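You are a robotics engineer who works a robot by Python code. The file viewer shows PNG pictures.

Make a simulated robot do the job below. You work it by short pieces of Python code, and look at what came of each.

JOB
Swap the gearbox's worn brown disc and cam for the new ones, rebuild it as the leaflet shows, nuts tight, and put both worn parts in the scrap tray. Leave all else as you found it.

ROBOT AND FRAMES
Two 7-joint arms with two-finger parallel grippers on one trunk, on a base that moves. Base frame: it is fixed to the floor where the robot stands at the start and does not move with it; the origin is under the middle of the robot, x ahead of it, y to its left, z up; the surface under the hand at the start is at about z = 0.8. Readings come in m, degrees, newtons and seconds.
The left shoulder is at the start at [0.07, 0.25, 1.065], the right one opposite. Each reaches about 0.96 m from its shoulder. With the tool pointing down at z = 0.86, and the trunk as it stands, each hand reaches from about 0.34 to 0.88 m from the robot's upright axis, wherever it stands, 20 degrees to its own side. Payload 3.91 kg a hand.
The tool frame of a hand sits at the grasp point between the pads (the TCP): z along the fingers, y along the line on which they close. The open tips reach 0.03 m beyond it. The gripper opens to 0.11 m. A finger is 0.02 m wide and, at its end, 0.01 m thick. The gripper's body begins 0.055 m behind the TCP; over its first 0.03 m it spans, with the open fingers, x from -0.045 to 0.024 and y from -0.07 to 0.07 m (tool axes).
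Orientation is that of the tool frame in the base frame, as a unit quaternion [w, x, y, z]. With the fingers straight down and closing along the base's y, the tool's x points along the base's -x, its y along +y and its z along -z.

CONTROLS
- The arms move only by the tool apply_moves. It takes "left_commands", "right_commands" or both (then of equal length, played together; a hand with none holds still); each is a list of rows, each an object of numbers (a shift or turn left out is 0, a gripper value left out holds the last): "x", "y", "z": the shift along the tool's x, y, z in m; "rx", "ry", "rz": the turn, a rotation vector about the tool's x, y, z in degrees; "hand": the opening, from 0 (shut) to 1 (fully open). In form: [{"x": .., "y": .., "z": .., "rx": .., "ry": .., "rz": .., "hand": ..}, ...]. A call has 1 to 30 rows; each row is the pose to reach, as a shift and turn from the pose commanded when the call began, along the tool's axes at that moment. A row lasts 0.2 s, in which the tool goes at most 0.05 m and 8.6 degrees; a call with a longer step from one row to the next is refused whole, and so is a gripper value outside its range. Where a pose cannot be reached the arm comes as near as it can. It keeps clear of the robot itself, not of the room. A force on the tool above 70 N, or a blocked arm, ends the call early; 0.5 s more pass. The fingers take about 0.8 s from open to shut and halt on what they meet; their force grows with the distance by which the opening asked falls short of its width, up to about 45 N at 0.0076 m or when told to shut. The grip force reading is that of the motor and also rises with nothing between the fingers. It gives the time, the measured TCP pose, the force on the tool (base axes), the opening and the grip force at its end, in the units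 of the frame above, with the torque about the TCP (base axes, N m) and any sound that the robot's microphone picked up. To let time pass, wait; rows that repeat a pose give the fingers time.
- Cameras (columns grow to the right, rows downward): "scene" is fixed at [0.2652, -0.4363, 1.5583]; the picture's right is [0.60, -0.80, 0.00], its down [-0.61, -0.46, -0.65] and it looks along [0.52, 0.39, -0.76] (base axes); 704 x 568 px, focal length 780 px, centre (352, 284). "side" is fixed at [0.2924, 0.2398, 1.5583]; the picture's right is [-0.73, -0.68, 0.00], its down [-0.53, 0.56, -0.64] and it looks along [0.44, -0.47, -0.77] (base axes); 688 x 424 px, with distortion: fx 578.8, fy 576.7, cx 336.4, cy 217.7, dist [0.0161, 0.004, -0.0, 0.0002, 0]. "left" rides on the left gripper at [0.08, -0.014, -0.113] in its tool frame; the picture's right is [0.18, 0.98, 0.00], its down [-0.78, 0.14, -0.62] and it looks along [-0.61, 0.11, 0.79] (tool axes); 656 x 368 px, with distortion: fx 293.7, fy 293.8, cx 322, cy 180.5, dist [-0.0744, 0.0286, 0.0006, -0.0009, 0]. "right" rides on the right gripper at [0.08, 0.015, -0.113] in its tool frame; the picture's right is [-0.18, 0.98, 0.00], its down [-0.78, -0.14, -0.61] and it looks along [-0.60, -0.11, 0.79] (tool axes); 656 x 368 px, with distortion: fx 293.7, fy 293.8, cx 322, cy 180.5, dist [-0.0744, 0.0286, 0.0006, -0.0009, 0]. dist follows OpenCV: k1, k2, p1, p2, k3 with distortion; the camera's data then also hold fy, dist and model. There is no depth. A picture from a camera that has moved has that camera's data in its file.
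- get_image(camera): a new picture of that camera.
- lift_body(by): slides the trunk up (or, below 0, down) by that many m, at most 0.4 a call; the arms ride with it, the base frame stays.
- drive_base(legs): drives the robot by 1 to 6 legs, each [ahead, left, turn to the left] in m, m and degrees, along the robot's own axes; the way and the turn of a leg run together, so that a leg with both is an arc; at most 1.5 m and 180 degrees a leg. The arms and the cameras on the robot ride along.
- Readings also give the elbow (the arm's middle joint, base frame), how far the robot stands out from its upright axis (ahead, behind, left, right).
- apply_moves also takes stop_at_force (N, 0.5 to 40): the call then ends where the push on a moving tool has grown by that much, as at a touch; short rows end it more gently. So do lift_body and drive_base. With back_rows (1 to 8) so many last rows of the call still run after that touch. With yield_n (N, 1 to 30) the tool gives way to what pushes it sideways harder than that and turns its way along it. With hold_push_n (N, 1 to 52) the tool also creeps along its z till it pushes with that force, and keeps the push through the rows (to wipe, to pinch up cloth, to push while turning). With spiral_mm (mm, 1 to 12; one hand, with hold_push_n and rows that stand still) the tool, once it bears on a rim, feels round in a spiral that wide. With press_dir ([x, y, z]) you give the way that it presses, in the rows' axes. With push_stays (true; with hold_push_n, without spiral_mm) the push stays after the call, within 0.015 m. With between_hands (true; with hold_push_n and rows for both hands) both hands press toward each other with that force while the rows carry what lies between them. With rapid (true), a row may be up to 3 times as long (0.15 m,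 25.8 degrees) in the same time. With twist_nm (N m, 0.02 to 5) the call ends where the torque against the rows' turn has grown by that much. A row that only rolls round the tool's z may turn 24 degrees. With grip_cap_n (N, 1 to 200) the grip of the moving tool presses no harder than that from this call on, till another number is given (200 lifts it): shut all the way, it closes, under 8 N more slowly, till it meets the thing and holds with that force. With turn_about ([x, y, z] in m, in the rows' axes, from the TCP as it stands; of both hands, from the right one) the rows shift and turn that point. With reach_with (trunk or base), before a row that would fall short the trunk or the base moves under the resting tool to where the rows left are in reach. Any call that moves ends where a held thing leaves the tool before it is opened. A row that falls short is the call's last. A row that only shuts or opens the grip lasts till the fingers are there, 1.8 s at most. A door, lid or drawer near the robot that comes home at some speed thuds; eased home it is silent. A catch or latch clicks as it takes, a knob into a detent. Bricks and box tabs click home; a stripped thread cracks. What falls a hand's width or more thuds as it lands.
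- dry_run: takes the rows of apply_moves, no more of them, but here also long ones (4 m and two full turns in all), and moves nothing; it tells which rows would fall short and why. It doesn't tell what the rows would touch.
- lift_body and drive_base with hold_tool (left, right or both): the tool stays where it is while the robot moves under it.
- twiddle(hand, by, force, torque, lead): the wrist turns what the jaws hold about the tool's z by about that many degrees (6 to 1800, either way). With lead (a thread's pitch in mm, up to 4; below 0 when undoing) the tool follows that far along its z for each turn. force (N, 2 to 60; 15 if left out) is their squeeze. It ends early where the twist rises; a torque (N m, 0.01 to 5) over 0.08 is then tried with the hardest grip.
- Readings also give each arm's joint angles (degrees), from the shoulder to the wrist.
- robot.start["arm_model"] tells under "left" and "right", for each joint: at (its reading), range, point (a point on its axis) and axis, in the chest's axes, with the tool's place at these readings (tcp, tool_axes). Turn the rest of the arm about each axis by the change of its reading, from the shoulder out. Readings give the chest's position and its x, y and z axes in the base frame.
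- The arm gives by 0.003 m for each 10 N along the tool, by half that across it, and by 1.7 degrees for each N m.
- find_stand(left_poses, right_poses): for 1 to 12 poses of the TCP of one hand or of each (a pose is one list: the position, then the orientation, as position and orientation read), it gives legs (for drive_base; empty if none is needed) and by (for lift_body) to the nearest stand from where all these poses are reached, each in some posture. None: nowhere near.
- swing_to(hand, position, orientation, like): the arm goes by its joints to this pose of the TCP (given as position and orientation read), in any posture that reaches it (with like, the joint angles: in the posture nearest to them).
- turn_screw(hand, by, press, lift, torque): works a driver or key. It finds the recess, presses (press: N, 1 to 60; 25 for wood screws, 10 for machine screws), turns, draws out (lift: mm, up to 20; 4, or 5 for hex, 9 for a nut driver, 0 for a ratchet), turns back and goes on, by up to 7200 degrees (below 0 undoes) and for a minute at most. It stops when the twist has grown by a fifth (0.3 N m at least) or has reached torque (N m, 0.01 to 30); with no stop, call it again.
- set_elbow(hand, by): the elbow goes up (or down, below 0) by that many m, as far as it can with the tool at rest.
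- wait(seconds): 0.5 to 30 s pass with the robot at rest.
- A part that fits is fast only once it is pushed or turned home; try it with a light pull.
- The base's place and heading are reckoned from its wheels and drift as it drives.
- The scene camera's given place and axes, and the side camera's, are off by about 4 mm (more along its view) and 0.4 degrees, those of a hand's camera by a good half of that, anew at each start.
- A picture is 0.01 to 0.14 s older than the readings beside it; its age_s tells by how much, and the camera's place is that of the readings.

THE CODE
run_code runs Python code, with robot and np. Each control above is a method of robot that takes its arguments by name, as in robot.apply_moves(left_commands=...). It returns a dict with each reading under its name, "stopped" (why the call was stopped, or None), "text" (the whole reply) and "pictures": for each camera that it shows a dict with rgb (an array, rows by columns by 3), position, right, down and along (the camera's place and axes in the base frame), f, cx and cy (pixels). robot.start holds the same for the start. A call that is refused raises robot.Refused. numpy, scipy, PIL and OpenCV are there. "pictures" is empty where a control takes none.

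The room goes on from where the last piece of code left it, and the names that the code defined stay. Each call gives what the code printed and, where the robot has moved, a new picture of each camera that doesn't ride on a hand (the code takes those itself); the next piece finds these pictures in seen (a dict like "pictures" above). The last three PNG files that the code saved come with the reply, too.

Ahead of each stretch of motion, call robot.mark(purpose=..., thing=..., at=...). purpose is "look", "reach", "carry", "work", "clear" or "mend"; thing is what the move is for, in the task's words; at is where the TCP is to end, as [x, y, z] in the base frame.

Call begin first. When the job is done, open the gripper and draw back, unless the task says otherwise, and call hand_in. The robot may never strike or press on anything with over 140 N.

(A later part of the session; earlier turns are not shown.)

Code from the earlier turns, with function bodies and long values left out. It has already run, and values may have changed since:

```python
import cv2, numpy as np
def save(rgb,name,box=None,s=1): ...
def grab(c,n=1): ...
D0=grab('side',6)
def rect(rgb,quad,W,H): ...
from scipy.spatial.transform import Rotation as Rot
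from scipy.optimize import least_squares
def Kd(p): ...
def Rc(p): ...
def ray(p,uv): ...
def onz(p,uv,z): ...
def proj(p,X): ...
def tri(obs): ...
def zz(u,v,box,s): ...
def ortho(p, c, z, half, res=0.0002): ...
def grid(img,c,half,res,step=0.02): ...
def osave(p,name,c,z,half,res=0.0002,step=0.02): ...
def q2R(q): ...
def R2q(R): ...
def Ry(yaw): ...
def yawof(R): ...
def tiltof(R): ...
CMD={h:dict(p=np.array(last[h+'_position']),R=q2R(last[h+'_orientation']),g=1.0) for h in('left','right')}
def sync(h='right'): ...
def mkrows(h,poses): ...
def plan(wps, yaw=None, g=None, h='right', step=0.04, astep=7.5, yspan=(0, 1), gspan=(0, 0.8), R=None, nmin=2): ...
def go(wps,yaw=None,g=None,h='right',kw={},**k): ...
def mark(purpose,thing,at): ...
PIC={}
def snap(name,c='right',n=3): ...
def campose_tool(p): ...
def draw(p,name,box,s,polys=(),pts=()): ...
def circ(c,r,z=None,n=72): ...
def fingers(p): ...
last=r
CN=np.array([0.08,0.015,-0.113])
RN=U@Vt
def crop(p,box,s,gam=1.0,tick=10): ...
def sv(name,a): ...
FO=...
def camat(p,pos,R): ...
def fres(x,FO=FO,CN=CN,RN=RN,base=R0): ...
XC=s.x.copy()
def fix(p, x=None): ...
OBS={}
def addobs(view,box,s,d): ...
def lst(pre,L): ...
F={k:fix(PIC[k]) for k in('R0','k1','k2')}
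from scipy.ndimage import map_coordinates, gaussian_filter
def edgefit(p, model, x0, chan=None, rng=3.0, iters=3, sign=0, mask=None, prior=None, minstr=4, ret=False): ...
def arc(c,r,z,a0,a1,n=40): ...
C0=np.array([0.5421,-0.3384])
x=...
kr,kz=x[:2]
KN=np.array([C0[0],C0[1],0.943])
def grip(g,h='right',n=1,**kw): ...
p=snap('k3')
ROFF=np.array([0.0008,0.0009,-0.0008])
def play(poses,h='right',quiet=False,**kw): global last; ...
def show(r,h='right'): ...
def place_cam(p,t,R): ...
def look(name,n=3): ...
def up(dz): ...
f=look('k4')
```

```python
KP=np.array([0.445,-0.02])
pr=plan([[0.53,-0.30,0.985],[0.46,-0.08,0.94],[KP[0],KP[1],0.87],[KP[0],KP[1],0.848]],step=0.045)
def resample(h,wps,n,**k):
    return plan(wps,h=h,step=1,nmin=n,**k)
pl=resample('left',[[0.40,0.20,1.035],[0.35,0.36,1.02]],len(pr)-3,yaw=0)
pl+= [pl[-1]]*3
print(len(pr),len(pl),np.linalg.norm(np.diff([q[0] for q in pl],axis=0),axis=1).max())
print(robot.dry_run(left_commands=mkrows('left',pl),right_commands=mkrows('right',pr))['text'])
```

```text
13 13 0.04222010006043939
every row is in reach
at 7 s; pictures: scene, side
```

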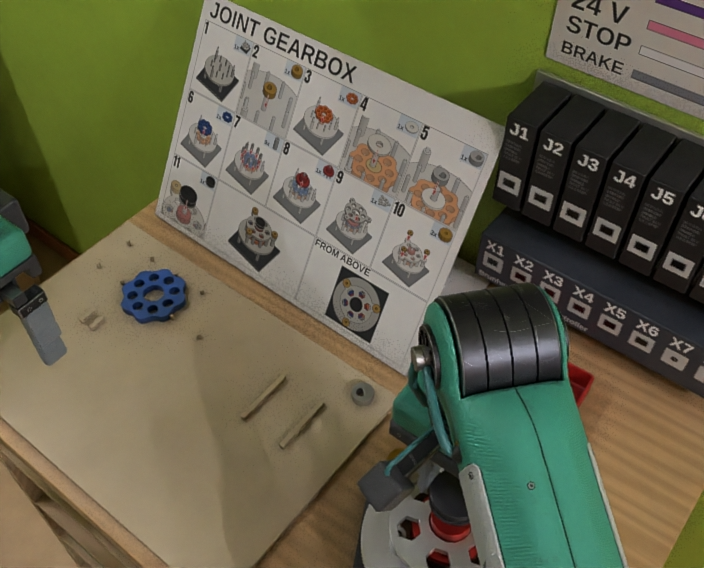

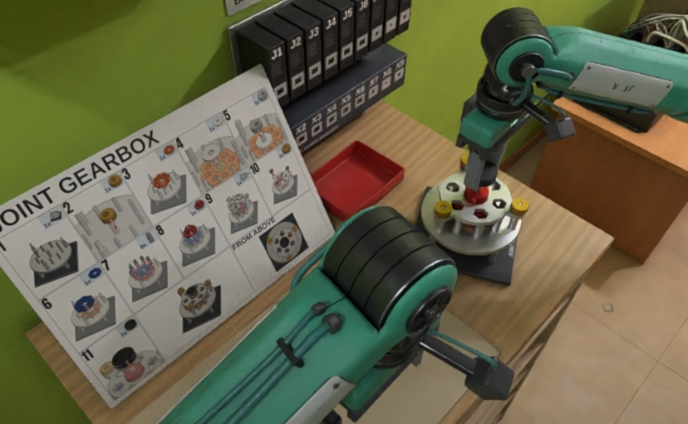

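```python
mark('carry','knob',[KP[0],KP[1],0.835])
r=robot.apply_moves(left_commands=mkrows('left',pl),right_commands=mkrows('right',pr)); last=r
if not r['stopped']:
    CMD['right']['p']=pr[-1][0].copy(); CMD['left']['p']=pl[-1][0].copy(); CMD['left']['R']=pl[-1][1]
show(r); show(r,'left')
def touch(z,f=3,step=0.003,**kw):
    p=CMD['right']['p']; n=max(1,int(np.ceil(abs(p[2]-z)/step)))
    return play([(np.array([p[0],p[1],p[2]+(z-p[2])*(i+1)/n]),CMD['right']['R'],None) for i in range(n)],stop_at_force=f,**kw)
if not r['stopped']:
    r=touch(0.826); print(CMD['right']['p'])
f=look('k5'); draw(f,'a.png',(140,0,520,240),3.5)
```

```text
t 11.1 stop None | p [0.445, -0.0195, 0.8455] d [ 0.   0.5 -2.5] yaw 0.23 tilt [ 0.12 -0.34] F [-0.1, -0.5, -0.1] T [-0.01, 0.0, -0.01] open 0.0425 gf 45.0 j [83.7, 23.3, -88.2, 116.8, -95.6, 92.2, -86.9]
   >> left joints allow a turn about the tool's z of: [230.0, -110.0] / right joints allow a turn about the tool's z of: [260.0, -80.0]
t 11.1 stop None | p [0.3501, 0.3619, 1.0197] d [ 0.1  1.9 -0.3] yaw 0.00 tilt [0. 0.] F [-0.5, 0.9, -0.1] T [-0.01, 0.0, -0.04] open 0.1099 gf 0.1 j [98.3, 81.7, -69.4, 135.1, 112.0, -109.0, 57.3]
   >> left joints allow a turn about the tool's z of: [230.0, -110.0] / right joints allow a turn about the tool's z of: [260.0, -80.0]
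t 12.5 stop stopped in row 5 (right hand): the force on the tool changed by as much as was asked; the commanded pose now lies on the row's line, as far along as the tool got | p [0.4453, -0.0176, 0.8378] d [ 0.3  2.4 -0.8] yaw 0.23 tilt [ 0.12 -0.34] F [-0.4, 0.1, 0.3] T [0.0, 0.0, -0.01] open 0.0425 gf 45.3 j [83.2, 23.2, -88.7, 116.6, -96.4, 91.8, -86.9]
   >> right joints allow a turn about the tool's z of: [260.0, -80.0] / stopped in row 5 (right hand): the force on the tool changed by as much as was asked; the commanded pose now lies on the row's line, as far along as the tool got
[ 0.445  -0.02    0.8386]
k5 cam-derived minus cmd [-0.3 -0.1  0.4] yaw 0.14 [-0.14 -0.26]
at 12 s; pictures: scene, side, a.png
```

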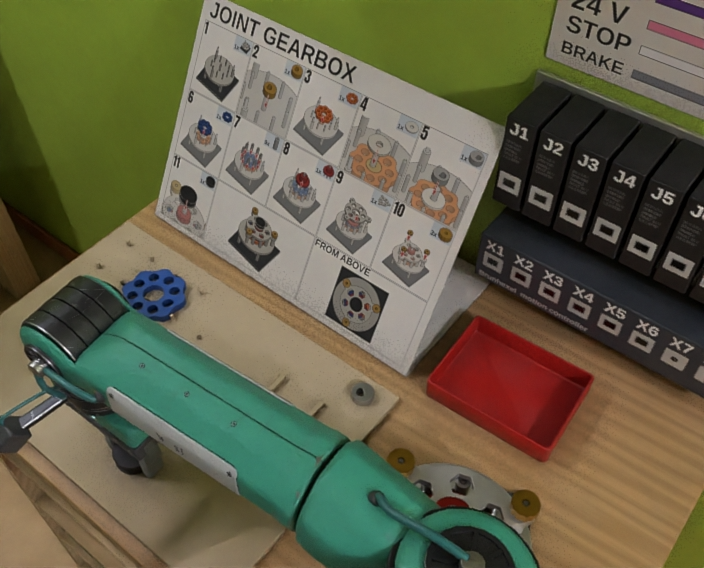

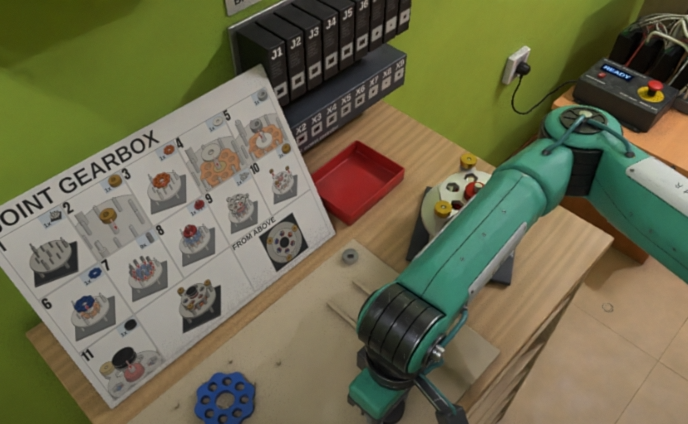

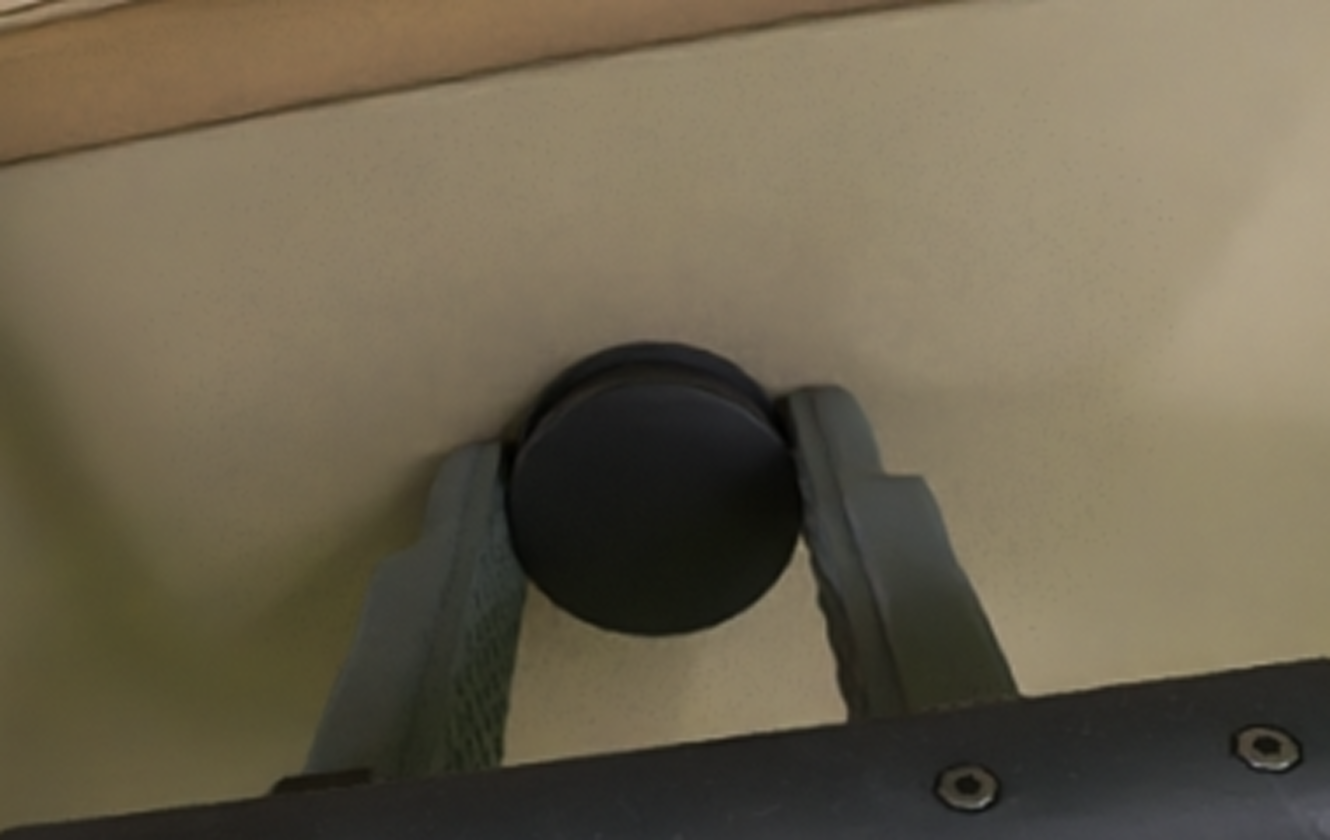

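```python
KPZ=CMD['right']['p'].copy()
ST={k:onz(F['k2'],OBS['s'+k]['k2'],0.913)[:2] for k in 'ABC'}
print(ST)
mark('clear','knob',up(0.03))
grip(0.53)
mark('reach','nut',[*ST['B'],0.932])
go([up(0.035),[0.49,-0.12,0.95],[0.545,-0.245,0.975],[*ST['B'],0.958]],yaw=-80,g=0.40,yspan=(0.1,0.9),gspan=(0.2,0.8),step=0.045)
f=look('n1'); draw(f,'a.png',(140,0,520,240),4,[circ(ST[k],0.0125,0.913) for k in 'ABC']+fingers(f))
```

```text
{'A': array([ 0.5896, -0.3845]), 'B': array([ 0.5582, -0.2743]), 'C': array([ 0.4786, -0.3565])}
t 12.8 stop None | p [0.4454, -0.0173, 0.838] d [ 0.4  2.7 -0.6] yaw 0.23 tilt [-0.11 -0.46] F [0.9, -0.5, 1.0] T [0.0, 0.03, 0.0] open 0.0587 gf 0.0 j [83.2, 23.1, -88.7, 116.5, -96.3, 91.8, -86.9]
   >> right joints allow a turn about the tool's z of: [260.0, -80.0]
t 16.9 stop None | p [0.5583, -0.2732, 0.9593] d [0.1 1.1 1.3] yaw -79.93 tilt [ 0.03 -0.32] F [-0.2, 0.2, -0.4] T [-0.01, 0.02, 0.03] open 0.0436 gf 0.0 j [91.2, 52.7, -79.4, 106.7, -86.1, 101.0, -45.6]
   >> right joints allow a turn about the tool's z of: [220.0, -120.0]
n1 cam-derived minus cmd [-1.2  1.2  2. ] yaw -79.94 [ 0.  -0.2]
at 17 s; pictures: scene, side, a.png
```

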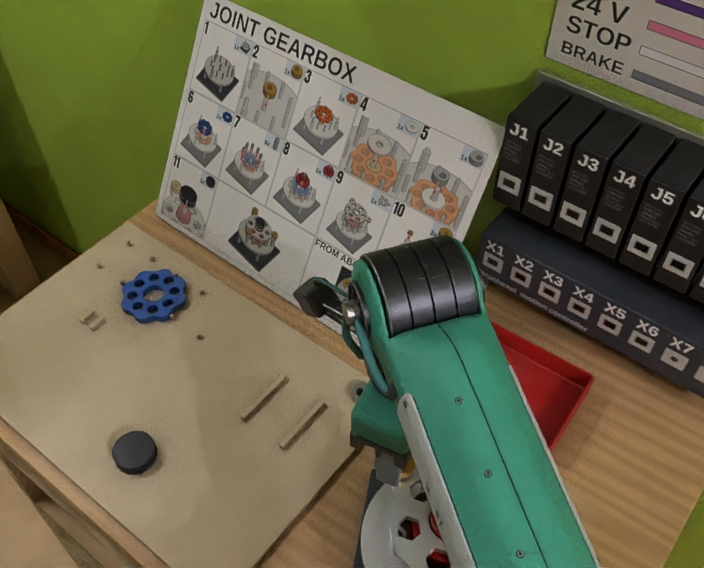

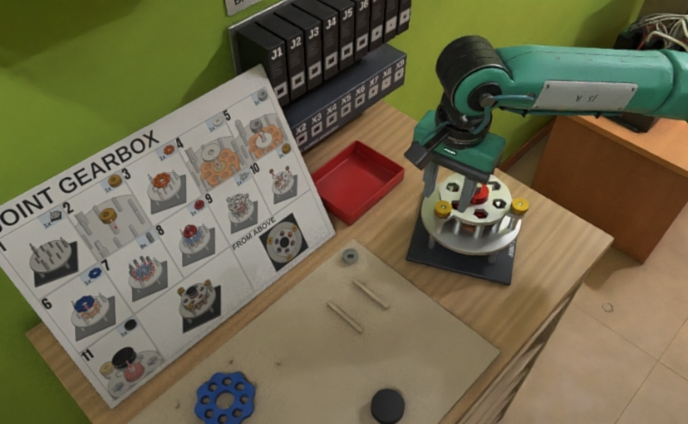

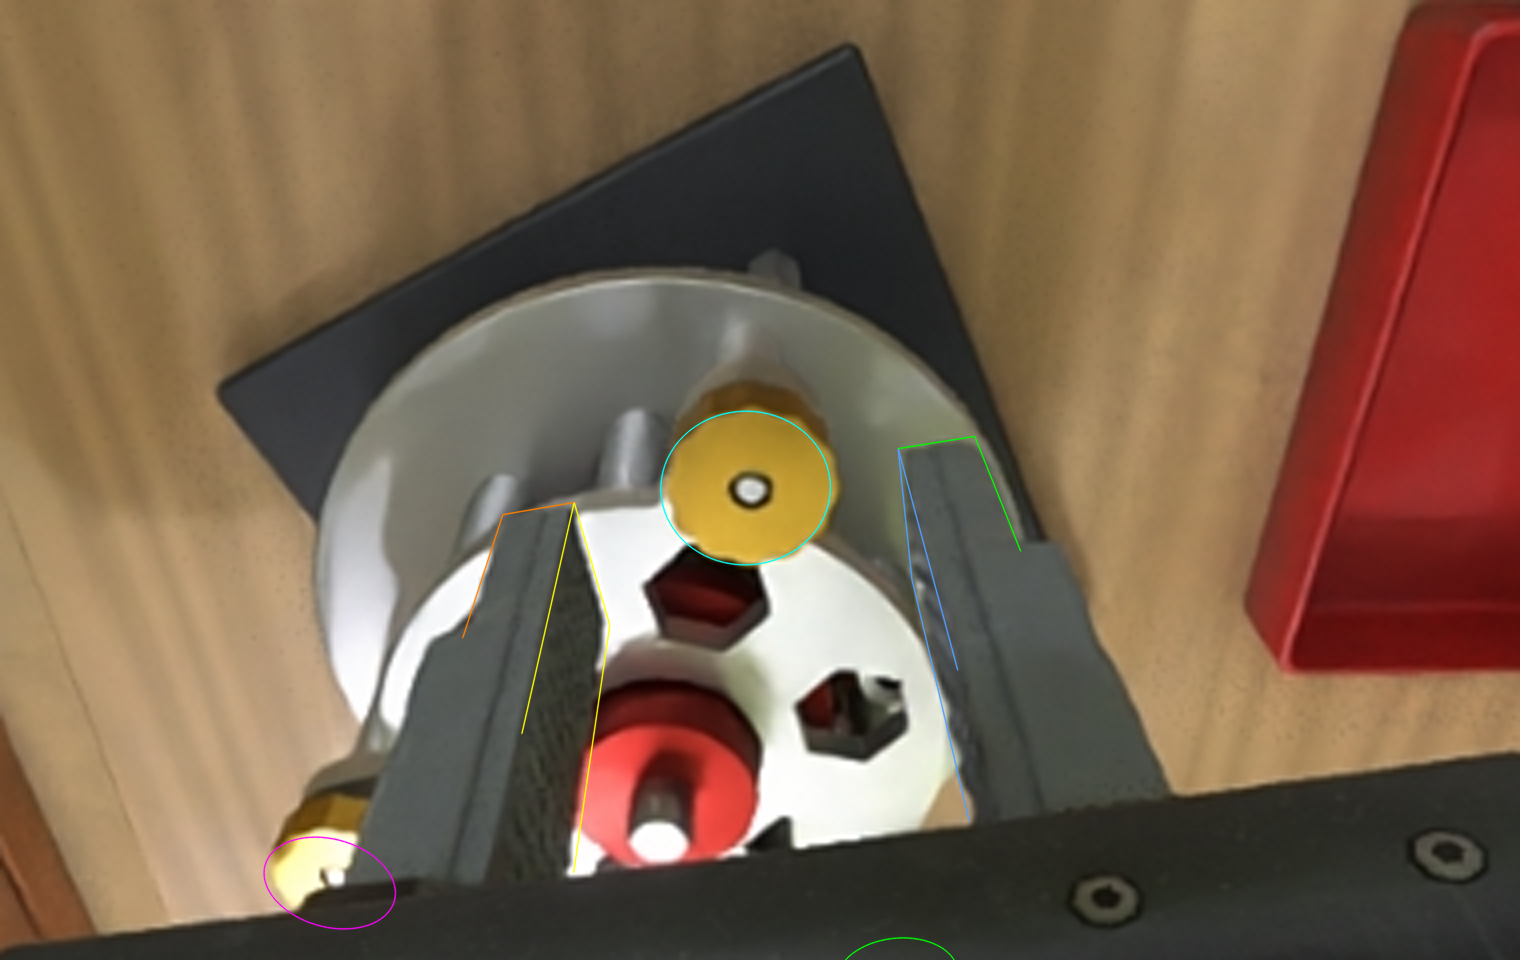

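```python
sv('a.png',crop(PIC['n1'],(190,0,420,230),6,1,10))
sv('b.png',crop(PIC['k4'],(190,0,450,200),6,1,10))
```

```text
at 17 s; pictures: a.png, b.png
```

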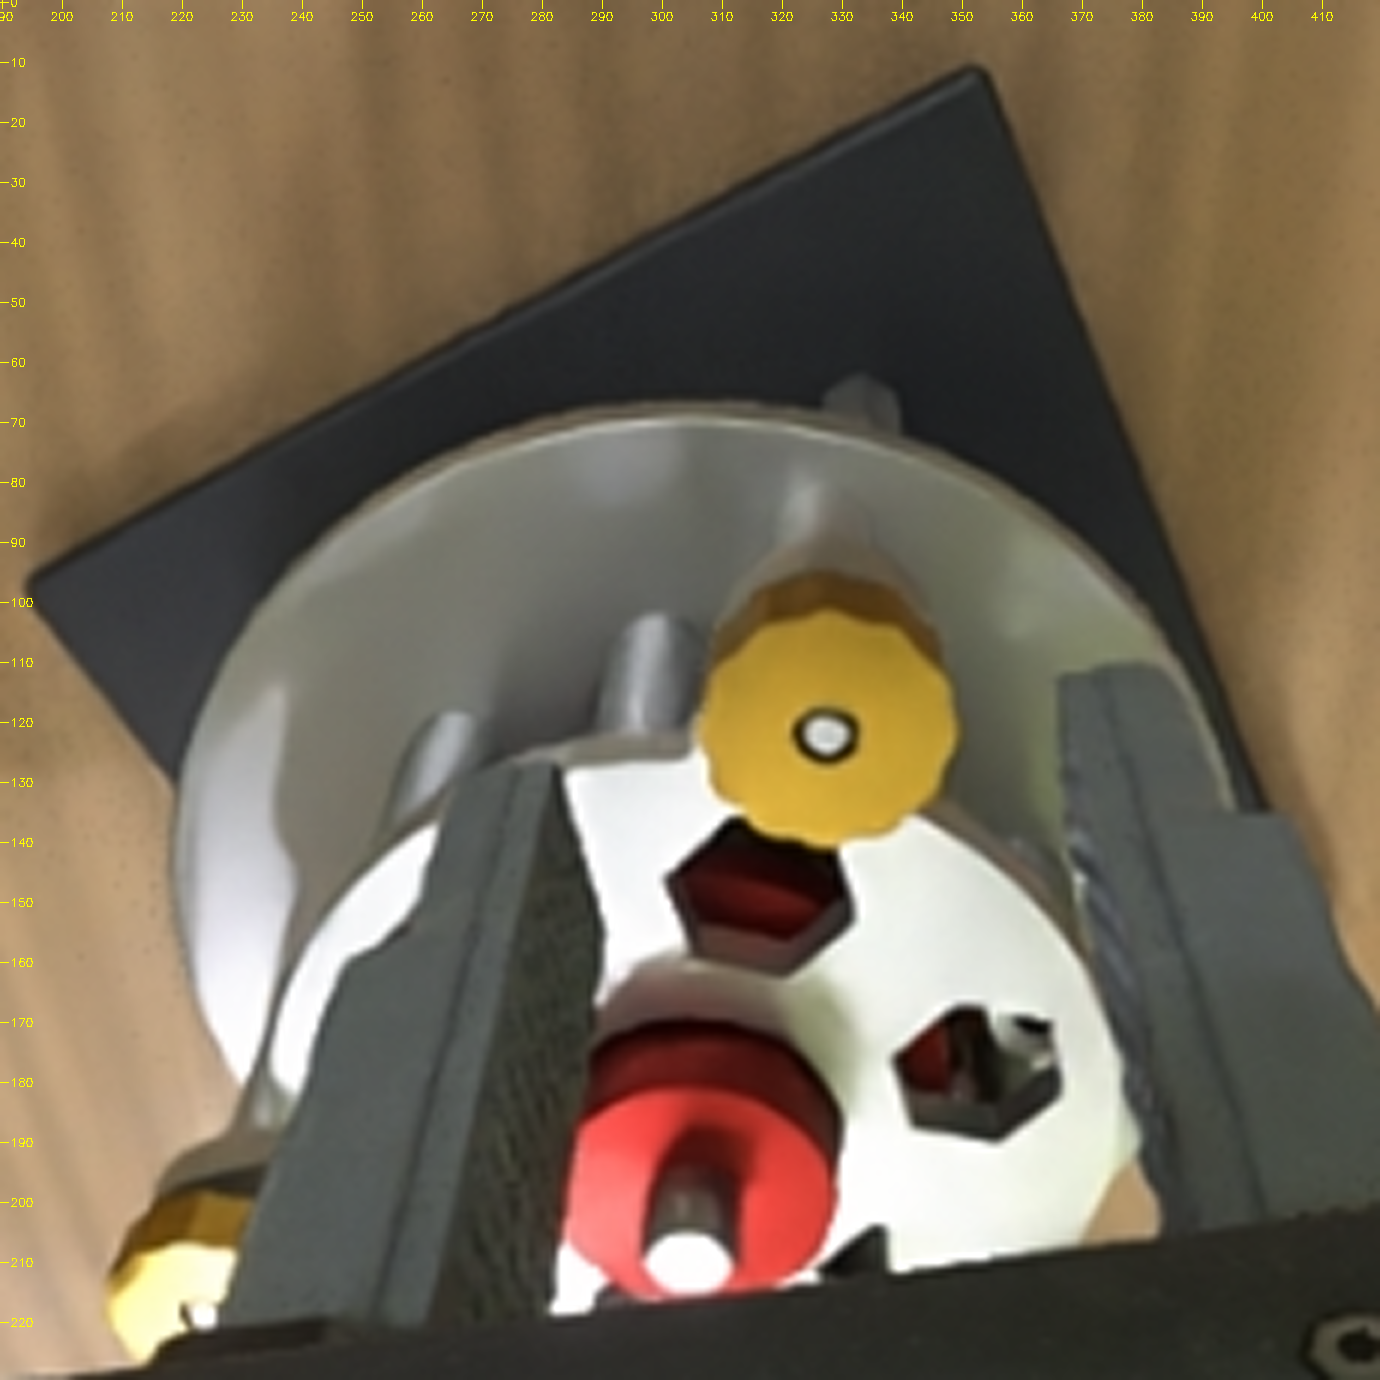

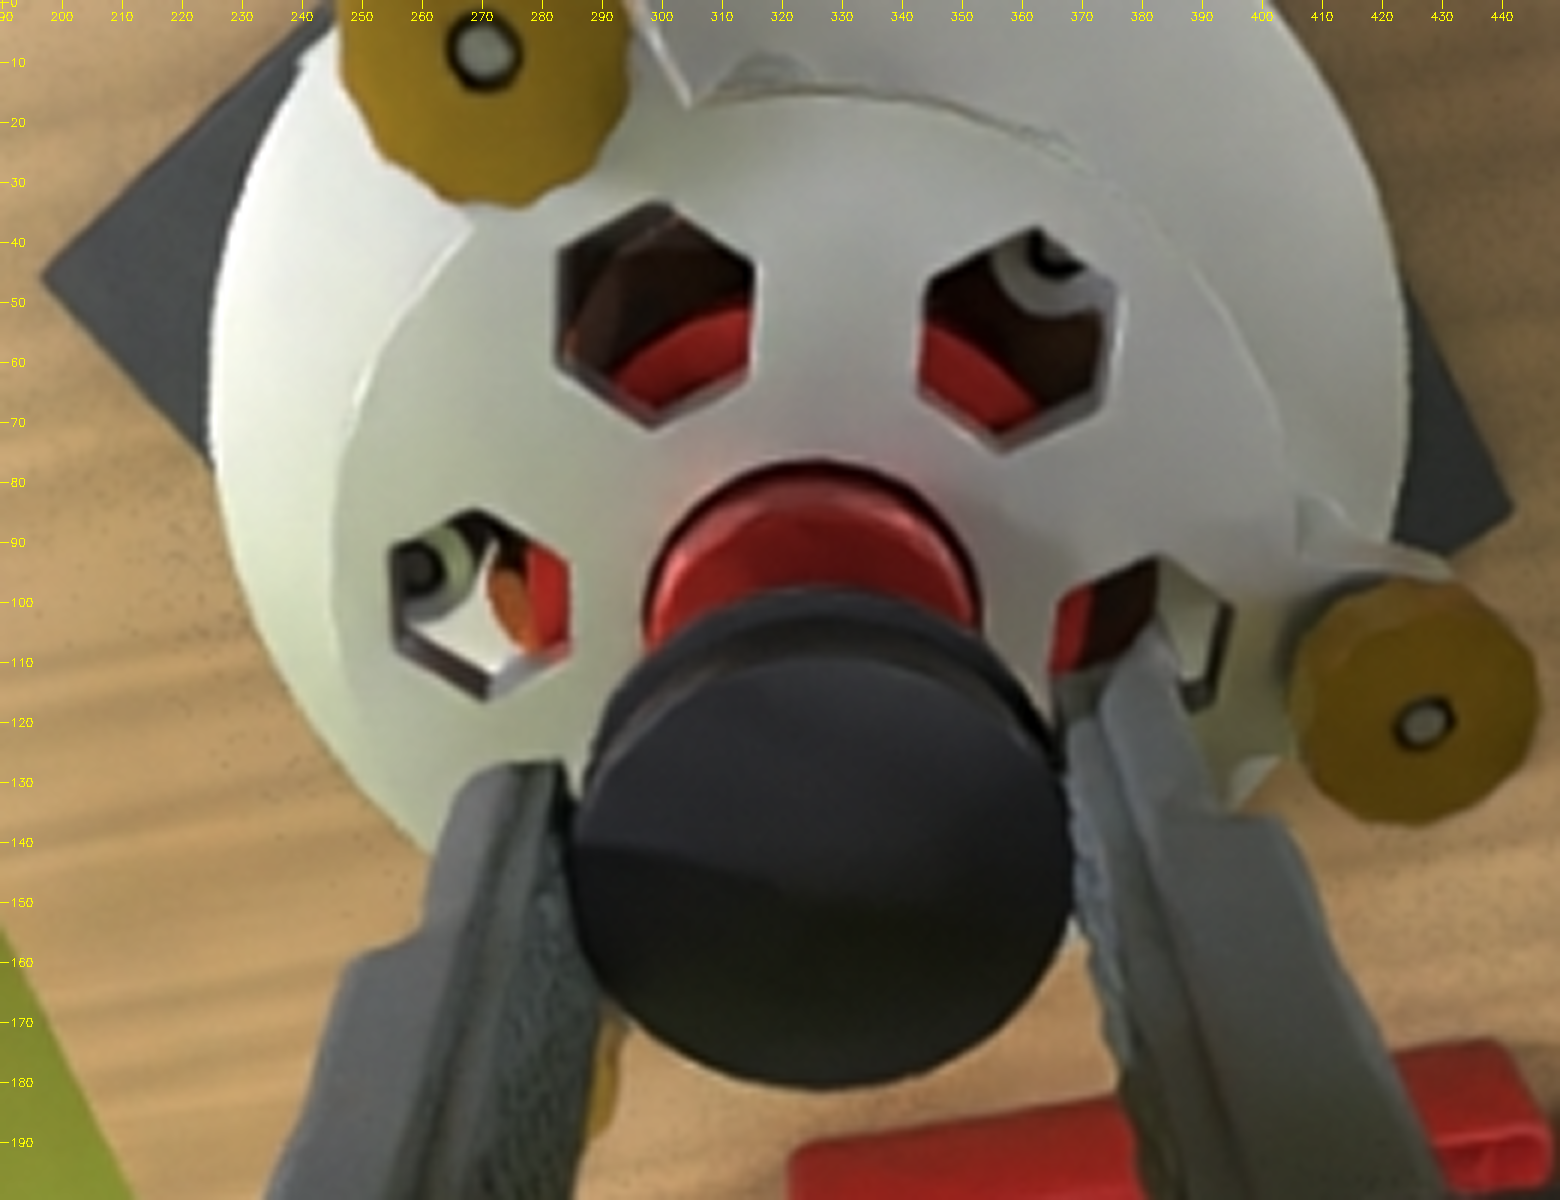

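```python
addobs('n1',(190,0),6,dict(sB=(826,734),sC=(203,1314),pE=(980,60),pF=(22,586),shaft=(689,1262),
  **lst('x1',[(665,882),(693,965),(786,979),(857,907)]),**lst('x2',[(892,1063),(909,1129),(999,1143),(1063,1090),(1052,1020),(956,1005)])))
addobs('k4',(190,0),6,dict(sC=(484,55),sB=(1424,724),pD=(40,277),pE=(1516,510),
 **lst('h1',[(659,198),(757,260),(755,374),(653,432),(555,371),(555,255)]),
 **lst('h2',[(1037,226),(1122,296),(1108,398),(1003,455),(913,396),(923,281)]),
 **lst('h6',[(476,507),(569,556),(574,656),(484,702),(393,653),(387,553)])))
FO.append((0.0436,-1,zz(560,763,(190,0),6),zz(607,940,(190,0),6),zz(549,1313,(190,0),6)))
for k,cp,y in(('R0',(0.4261,-0.3902,0.9489),-0.1),('k1',(0.5041,-0.3523,1.002),-3),('k2',(0.5401,-0.3363,0.974),0),('k3',KN,0)):
    PIC[k]['cp']=np.array(cp); PIC[k]['cR']=Ry(y)
def hexes(c,th,Rh,a,z):
    out=[]
    for i in range(6):
        t=np.radians(th+60*i); 
        for j in range(6):
            u=t+np.radians(60*j); out.append([c[0]+Rh*np.cos(t)+a*np.cos(u),c[1]+Rh*np.sin(t)+a*np.sin(u),z])
    return np.array(out)
VS=['R0','k1','k2','k4','n1']
def viewcam(v,xc,d):
    p=PIC[v]; R=Rot.from_rotvec(d[3:],degrees=True).as_matrix()@p['cR']; t=p['cp']+d[:3]*1e-3
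    return camat(p,t+R@(CN+xc[:3]*1e-3),R@Rot.from_rotvec(xc[3:6],degrees=True).as_matrix()@RN)
g0=np.array([542.1,-338.4,75.9,66,913, 0,0,0,37,11,899, 504,-447,809.6,580,-225,433,-300, 922])
def unpack(x): return x[:9],x[9:9+len(g0)],x[9+len(g0):].reshape(-1,6)
def pts(g):
    m=g*1e-3; D={}
    for k,a in zip('BCA',(0,120,240)): t=np.radians(g[2]+a); D['s'+k]=np.array([m[0]+m[3]*np.cos(t),m[1]+m[3]*np.sin(t),m[4]])
    D['pD']=m[[11,12,13]];D['pE']=m[[14,15,13]];D['pF']=m[[16,17,13]];D['shaft']=m[[0,1,18]]
    return D,hexes(m[:2]+m[5:7],g[2]+g[7],m[8],m[9],m[10])
ASSOC={}
def bares(x,assoc=False):
    xc,g,dv=unpack(x); D,H=pts(g); res=[fres(xc,FO)]
    for v,d in zip(VS,dv):
        c=viewcam(v,xc,d); Hu=proj(c,H)
        for k,o in OBS.items():
            if v not in o: continue
            if k in D: res.append((proj(c,D[k])[0]-o[v])/(0.25 if k[0]=='s' else 0.8))
            else:
                if assoc: ASSOC[k,v]=np.linalg.norm(Hu-o[v],axis=1).argmin()
                res.append((Hu[ASSOC[k,v]]-o[v])/0.4)
        res.append(d/np.array([.5,.5,.7,.15,.15,.15]))
    res.append(g[5:8]/0.4)
    return np.concatenate(res)
x=np.r_[XC,g0,np.zeros(6*len(VS))]
for it in range(2):
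    bares(x,True); s=least_squares(bares,x,loss='soft_l1'); x=s.x
xc,g,dv=unpack(x); sd=np.sqrt(np.diag(np.linalg.inv(s.jac.T@s.jac)))
print('cam',xc,sd[:9]); print('g',g); print(sd[9:9+len(g0)]); print(dv); print(np.sqrt(np.mean(s.fun**2)))
D,H=pts(g); print(D)
c=viewcam('n1',xc,np.zeros(6)); print('stud B seen from n1',onz(c,OBS['sB']['n1'],g[4]*1e-3))
for v in('k1','k2','k4','n1'):
    c=viewcam(v,xc,dv[VS.index(v)]); cc=(g[:2]+g[5:7])*1e-3
    a={'k1':[(-30,60),(-110,-60)],'k2':[(-20,40),(-110,-60)],'k4':[(-110,-70),(100,140)],'n1':[(-10,55),(130,160)]}[v]
    print(v,edgefit(c,lambda y:[arc(cc,y[0],g[10]*1e-3,*q) for q in a],[0.053]))
```

```text
cam [-1.9715 -2.8629  0.3537  0.0012  0.2266  0.1074 -0.3542 -0.0045  0.7046] [0.6438 0.4144 0.8507 0.1174 0.2136 0.1328 0.1195 0.2982 0.4527]
g [ 542.974  -338.4336   75.6731   65.8746  913.1042   -4.683     0.4698   -0.0593   36.1302    9.8925  902.6005  504.6674 -448.3861  807.1005
  581.0109 -228.7533  432.6731 -300.8241  920.9546]
[0.4658 0.3417 0.1724 0.2906 0.8736 0.2252 0.1763 0.1606 0.2002 0.0813 1.0494 0.8651 1.0259 1.7251 1.0298 0.8514 0.8978 0.8044 0.9743]
[[-0.1385 -0.1175 -0.1029 -0.0026  0.0433 -0.0603]
 [-3.9036  1.1024  0.8778  0.1128  0.0057  0.2188]
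 [ 1.1926 -0.1794 -0.5631 -0.0365  0.046  -0.0117]
 [ 0.2616  0.1547 -0.2964  0.0492  0.0126 -0.0608]
 [-0.064  -0.4163  0.2879 -0.1209  0.1952  0.0371]]
9.624953909039274
{'sB': array([ 0.5593, -0.2746,  0.9131]), 'sC': array([ 0.4795, -0.3562,  0.9131]), 'sA': array([ 0.5901, -0.3845,  0.9131]), 'pD': array([ 0.5047, -0.4484,  0.8071]), 'pE': array([ 0.581 , -0.2288,  0.8071]), 'pF': array([ 0.4327, -0.3008,  0.8071]), 'shaft': array([ 0.543 , -0.3384,  0.921 ])}
stud B seen from n1 [ 0.559  -0.2739  0.9131]
k1 (array([0.0514]), (65, 80, 0.78))
k2 (array([0.052]), (29, 80, 0.7))
k4 (array([0.0521]), (50, 80, 0.71))
n1 (array([0.0533]), (36, 80, 1.11))
at 17 s; pictures: none, as the robot has not moved
```

```python
def hexes(c,th,Rh,a,z):
    out=[]
    for i in range(6):
        t=np.radians(th+60*i); 
        for j in range(6):
            u=t+np.radians(60*j+30); out.append([c[0]+Rh*np.cos(t)+a*np.cos(u),c[1]+Rh*np.sin(t)+a*np.sin(u),z])
    return np.array(out)
x=np.r_[XC,g0,np.zeros(6*len(VS))]
for it in range(2):
    bares(x,True); s=least_squares(bares,x,loss='soft_l1'); x=s.x
xc,g,dv=unpack(x); sd=np.sqrt(np.diag(np.linalg.inv(s.jac.T@s.jac)))
print('cam',xc,sd[:9]); print('g',g); print(sd[9:9+len(g0)]); print(dv); print(np.sqrt(np.mean(s.fun**2)))
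D,H=pts(g); print(D)
c=viewcam('n1',xc,np.zeros(6)); print('stud B seen from n1',onz(c,OBS['sB']['n1'],g[4]*1e-3))
for v in('k1','k2','k4','n1'):
    c=viewcam(v,xc,dv[VS.index(v)]); cc=(g[:2]+g[5:7])*1e-3
    a={'k1':[(-30,60),(-110,-60)],'k2':[(-20,40),(-110,-60)],'k4':[(-110,-70),(100,140)],'n1':[(-10,55),(130,160)]}[v]
    print(v,edgefit(c,lambda y:[arc(cc,y[0],g[10]*1e-3,*q) for q in a],[0.053]))
```

```text
cam [-1.0878 -3.0178  0.7287 -0.0512 -0.1243  0.0829 -0.3853 -0.01    0.8519] [0.5515 0.3859 0.8416 0.1051 0.1686 0.1269 0.1175 0.2985 0.4567]
g [ 542.5509 -338.3162   75.6841   65.8379  913.5505   -0.2072    0.0453    0.0387   36.9711   11.4421  899.8815  505.0607 -447.6148  808.1198
  581.0346 -228.7488  432.9694 -300.8923  922.0855]
[0.4462 0.3013 0.1503 0.2641 0.8687 0.1222 0.0895 0.0941 0.1562 0.0623 0.9057 0.7706 0.9029 1.5343 0.8573 0.7354 0.8867 0.7574 0.9506]
[[-0.2301 -0.0191 -0.408   0.0081  0.0424 -0.0424]
 [ 0.6302 -0.0019  0.5223  0.0265 -0.1315  0.0444]
 [ 0.4803 -0.202  -0.6142  0.017   0.0031  0.0226]
 [-0.4026  0.1933 -0.2444  0.0916  0.008  -0.0155]
 [-0.2388  0.028   1.4016 -0.0911  0.0612 -0.026 ]]
1.0673401191364917
{'sB': array([ 0.5588, -0.2745,  0.9136]), 'sC': array([ 0.4792, -0.3561,  0.9136]), 'sA': array([ 0.5897, -0.3843,  0.9136]), 'pD': array([ 0.5051, -0.4476,  0.8081]), 'pE': array([ 0.581 , -0.2287,  0.8081]), 'pF': array([ 0.433 , -0.3009,  0.8081]), 'shaft': array([ 0.5426, -0.3383,  0.9221])}
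stud B seen from n1 [ 0.559  -0.2738  0.9136]
k1 (array([0.054]), (70, 80, 0.35))
k2 (array([0.0536]), (71, 80, 0.45))
k4 (array([0.0537]), (70, 80, 0.31))
n1 (array([0.0535]), (77, 80, 0.4))
at 17 s; pictures: none, as the robot has not moved
```

```python
XC=xc.copy(); G=g.copy(); C0=G[:2]*1e-3; ST={k:D['s'+k][:2].copy() for k in 'ABC'}
ST['B']=np.array([0.559,-0.2741])
NZ=0.932
mark('reach','nut',[*ST['B'],NZ])
go([[*ST['B'],0.945],[*ST['B'],NZ]],g=0.31,step=0.015)
mark('work','nut',[*ST['B'],NZ])
r=robot.twiddle(hand='right',by=-720,force=20,torque=1.0,lead=-1.0); last=r; show(r); print({k:v for k,v in r.items() if k not in robot.start and k!='text'})
p=snap('n2'); draw(fix(p),'a.png',(190,0,450,230),5,[circ(ST['B'],0.0125,0.9135)])
```

```text
t 17.6 stop None | p [0.5598, -0.2707, 0.9329] d [0.8 3.4 0.9] yaw -79.93 tilt [-0.13 -0.34] F [-0.8, -0.3, -0.2] T [0.02, 0.0, -0.02] open 0.0336 gf 0.1 j [88.9, 52.8, -80.3, 107.2, -88.2, 98.9, -45.6]
   >> right joints allow a turn about the tool's z of: [210.0, -120.0]
t 73.8 stop None | p [0.5591, -0.2723, 0.9353] d [0.1 1.8 3.3] yaw -80.34 tilt [ 0.35 -0.3 ] F [0.2, -0.3, 0.4] T [0.0, -0.01, -0.01] open 0.0384 gf 0.0 j [79.1, 50.9, -65.6, 107.2, -92.5, 107.1, -45.3]
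   >> fingers rolled: -720.0 / strokes: 6
{'left_mean force': [0.24, -0.17, -0.04], 'right_mean force': [0.03, -0.03, -0.25], 'fingers rolled': -720.0, 'strokes': 6}
at 74 s; pictures: scene, side, a.png
```

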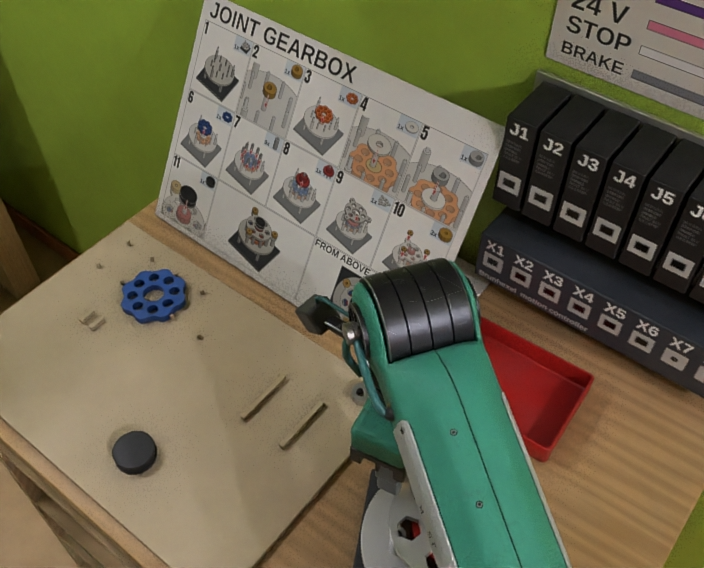

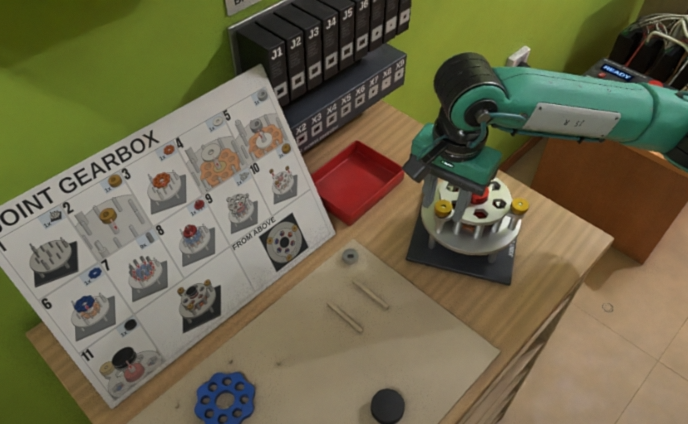

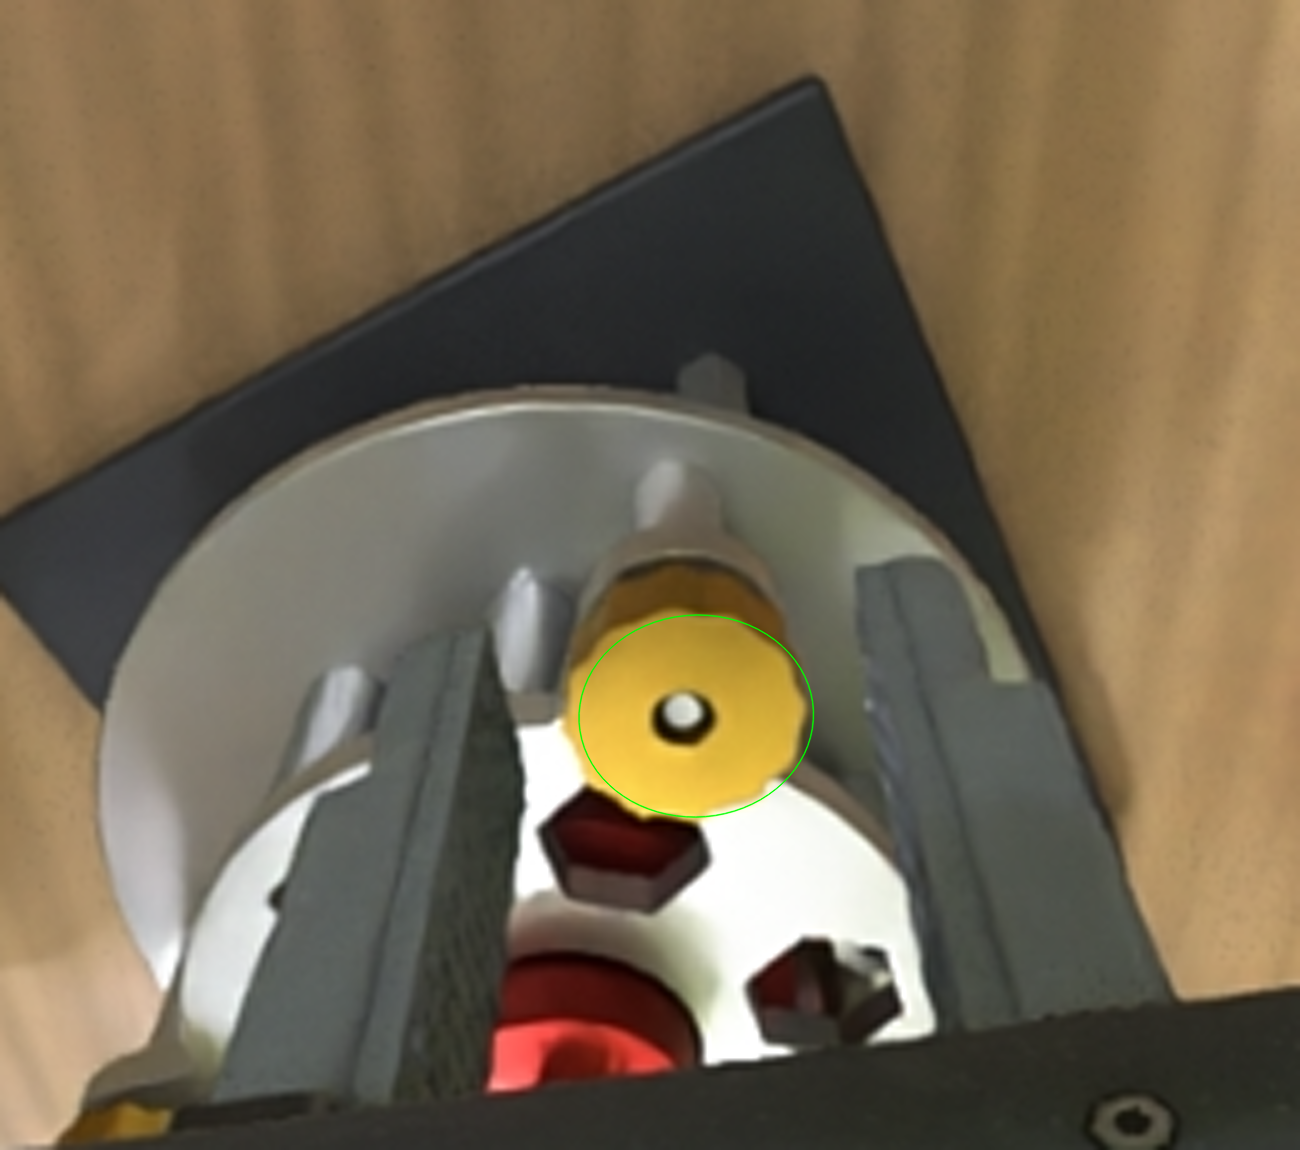

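```python
print(r['text'])
mark('work','nut',[*ST['B'],NZ+0.006])
r=robot.twiddle(hand='right',by=-1800,force=20,torque=1.0,lead=-1.0); last=r; show(r)
p=snap('n3'); draw(fix(p),'a.png',(190,0,450,230),5,[circ(ST['B'],0.0125,0.9135)])
```

```text
t: 73.8
left_position: [0.3517, 0.362, 1.0206]
left_orientation: [0.0, 0.0, 1.0, 0.0]
left_force: [-0.2, -0.3, 0.4]
left_mean force: [0.24, -0.17, -0.04]
left_ft_torque: [-0.04, 0.01, 0.0]
left_opening: 0.1099
left_grip_force: 0.1
left_joint angles: [96.2, 81.3, -66.2, 134.7, 112.6, -110.1, 57.7]
left_elbow: [0.1489, 0.6431, 1.0783]
right_position: [0.5591, -0.2723, 0.9353]
right_orientation: [0.004, 0.645, 0.764, 0.0]
right_force: [0.2, -0.3, 0.4]
right_mean force: [0.03, -0.03, -0.25]
right_ft_torque: [0.0, -0.01, -0.01]
right_opening: 0.0384
right_grip_force: 0.0
right_joint angles: [79.1, 50.9, -65.6, 107.2, -92.5, 107.1, -45.3]
right_elbow: [0.3328, -0.5489, 1.02]
trunk travel left (down, up): [-0.493, 0.447]
robot x, y, heading: [0.0012, -0.0002, 0.0]
stands out: [0.618, 0.29, 0.719, 0.631]
chest position: [0.0039, 0.0003, 1.0601]
chest axes: [[1.0, 0.0, -0.003], [0.0, 1.0, -0.0004], [0.003, 0.0004, 1.0]]
fingers rolled: -720.0
strokes: 6
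t 144.4 stop None | p [0.5589, -0.2746, 0.9383] d [-0.1 -0.5  6.3] yaw 21.20 tilt [0.23 0.04] F [0.8, 1.0, -0.1] T [-0.02, -0.02, 0.01] open 0.0373 gf 0.0 j [81.0, 51.8, -68.8, 107.4, -91.5, 104.8, -147.0]
   >> fingers rolled: -1000.0 / strokes: 7
at 144 s; pictures: scene, side, a.png
```

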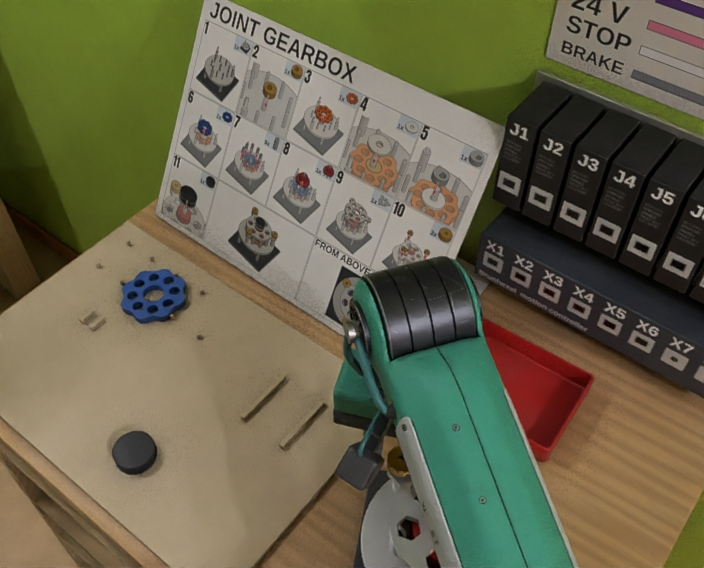

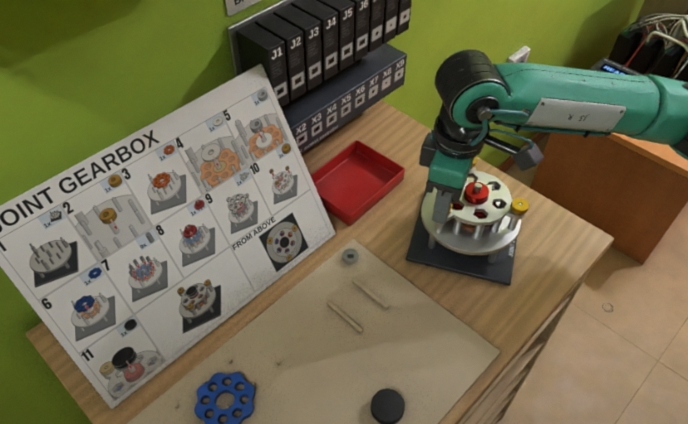

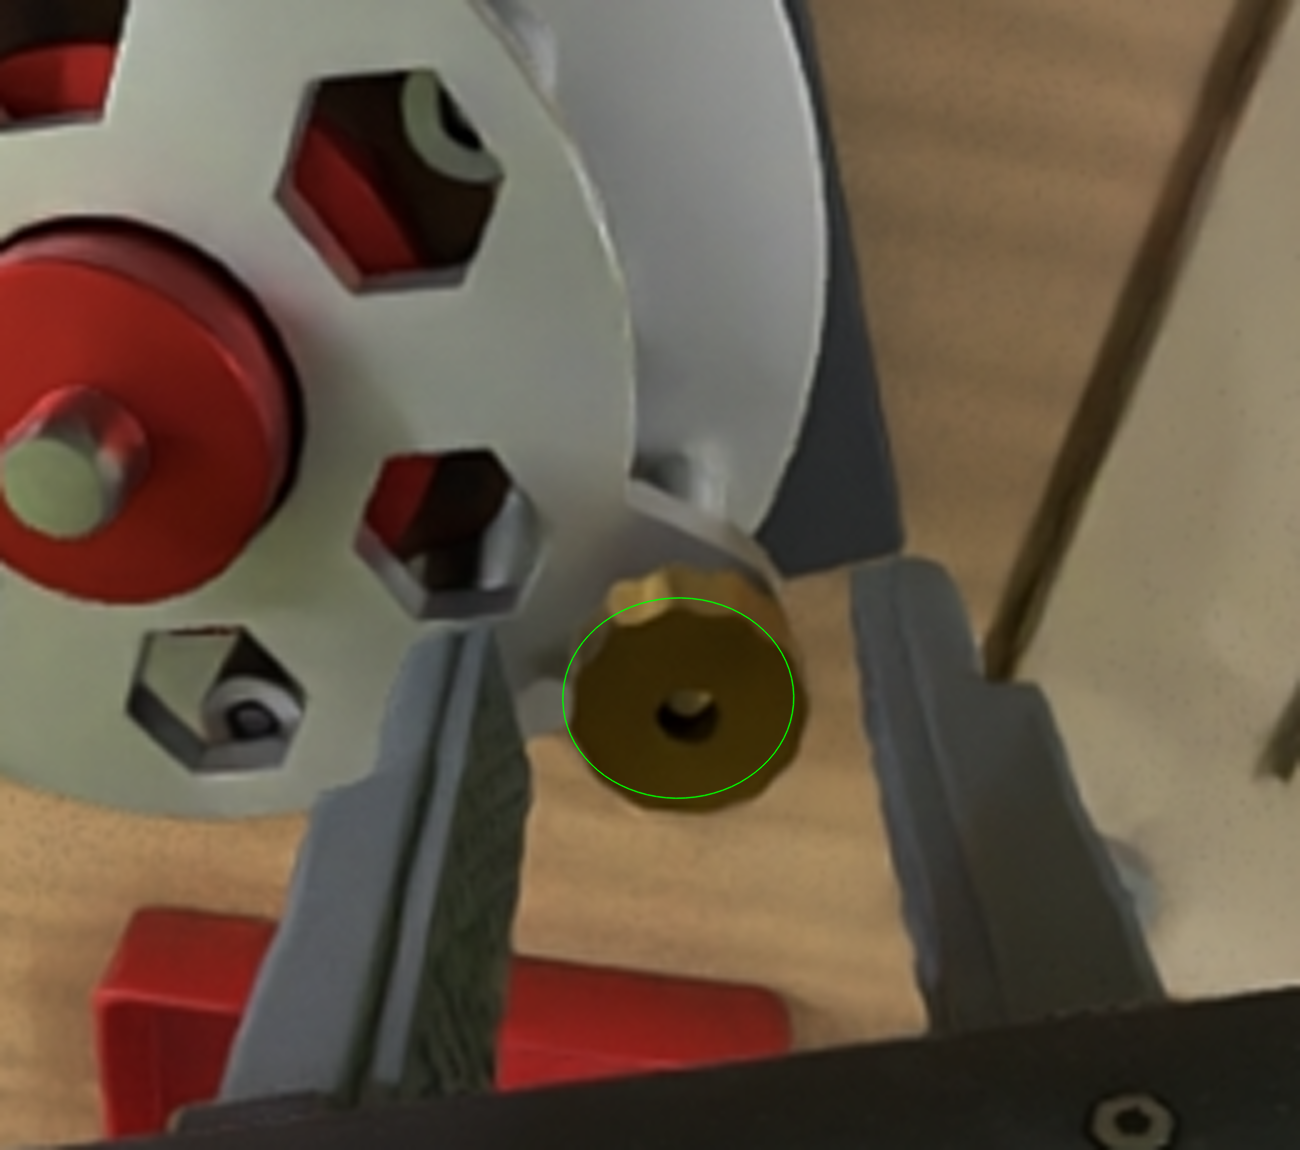

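```python
r=robot.twiddle(hand='right',by=-1800,force=20,torque=1.0,lead=-1.0); last=r; show(r)
p=snap('n4'); draw(fix(p),'a.png',(190,0,450,230),5,[circ(ST['B'],0.0125,0.9135)])
```

```text
t 206.1 stop None | p [0.5583, -0.2718, 0.9422] d [-0.7  2.3 10.2] yaw 21.90 tilt [-0.25 -0.52] F [-0.9, -0.7, -0.5] T [-0.01, 0.02, 0.01] open 0.0368 gf 0.1 j [82.3, 51.6, -70.6, 107.3, -91.0, 104.6, -147.1]
   >> fingers rolled: -540.0 / strokes: 8
at 206 s; pictures: scene, side, a.png
```

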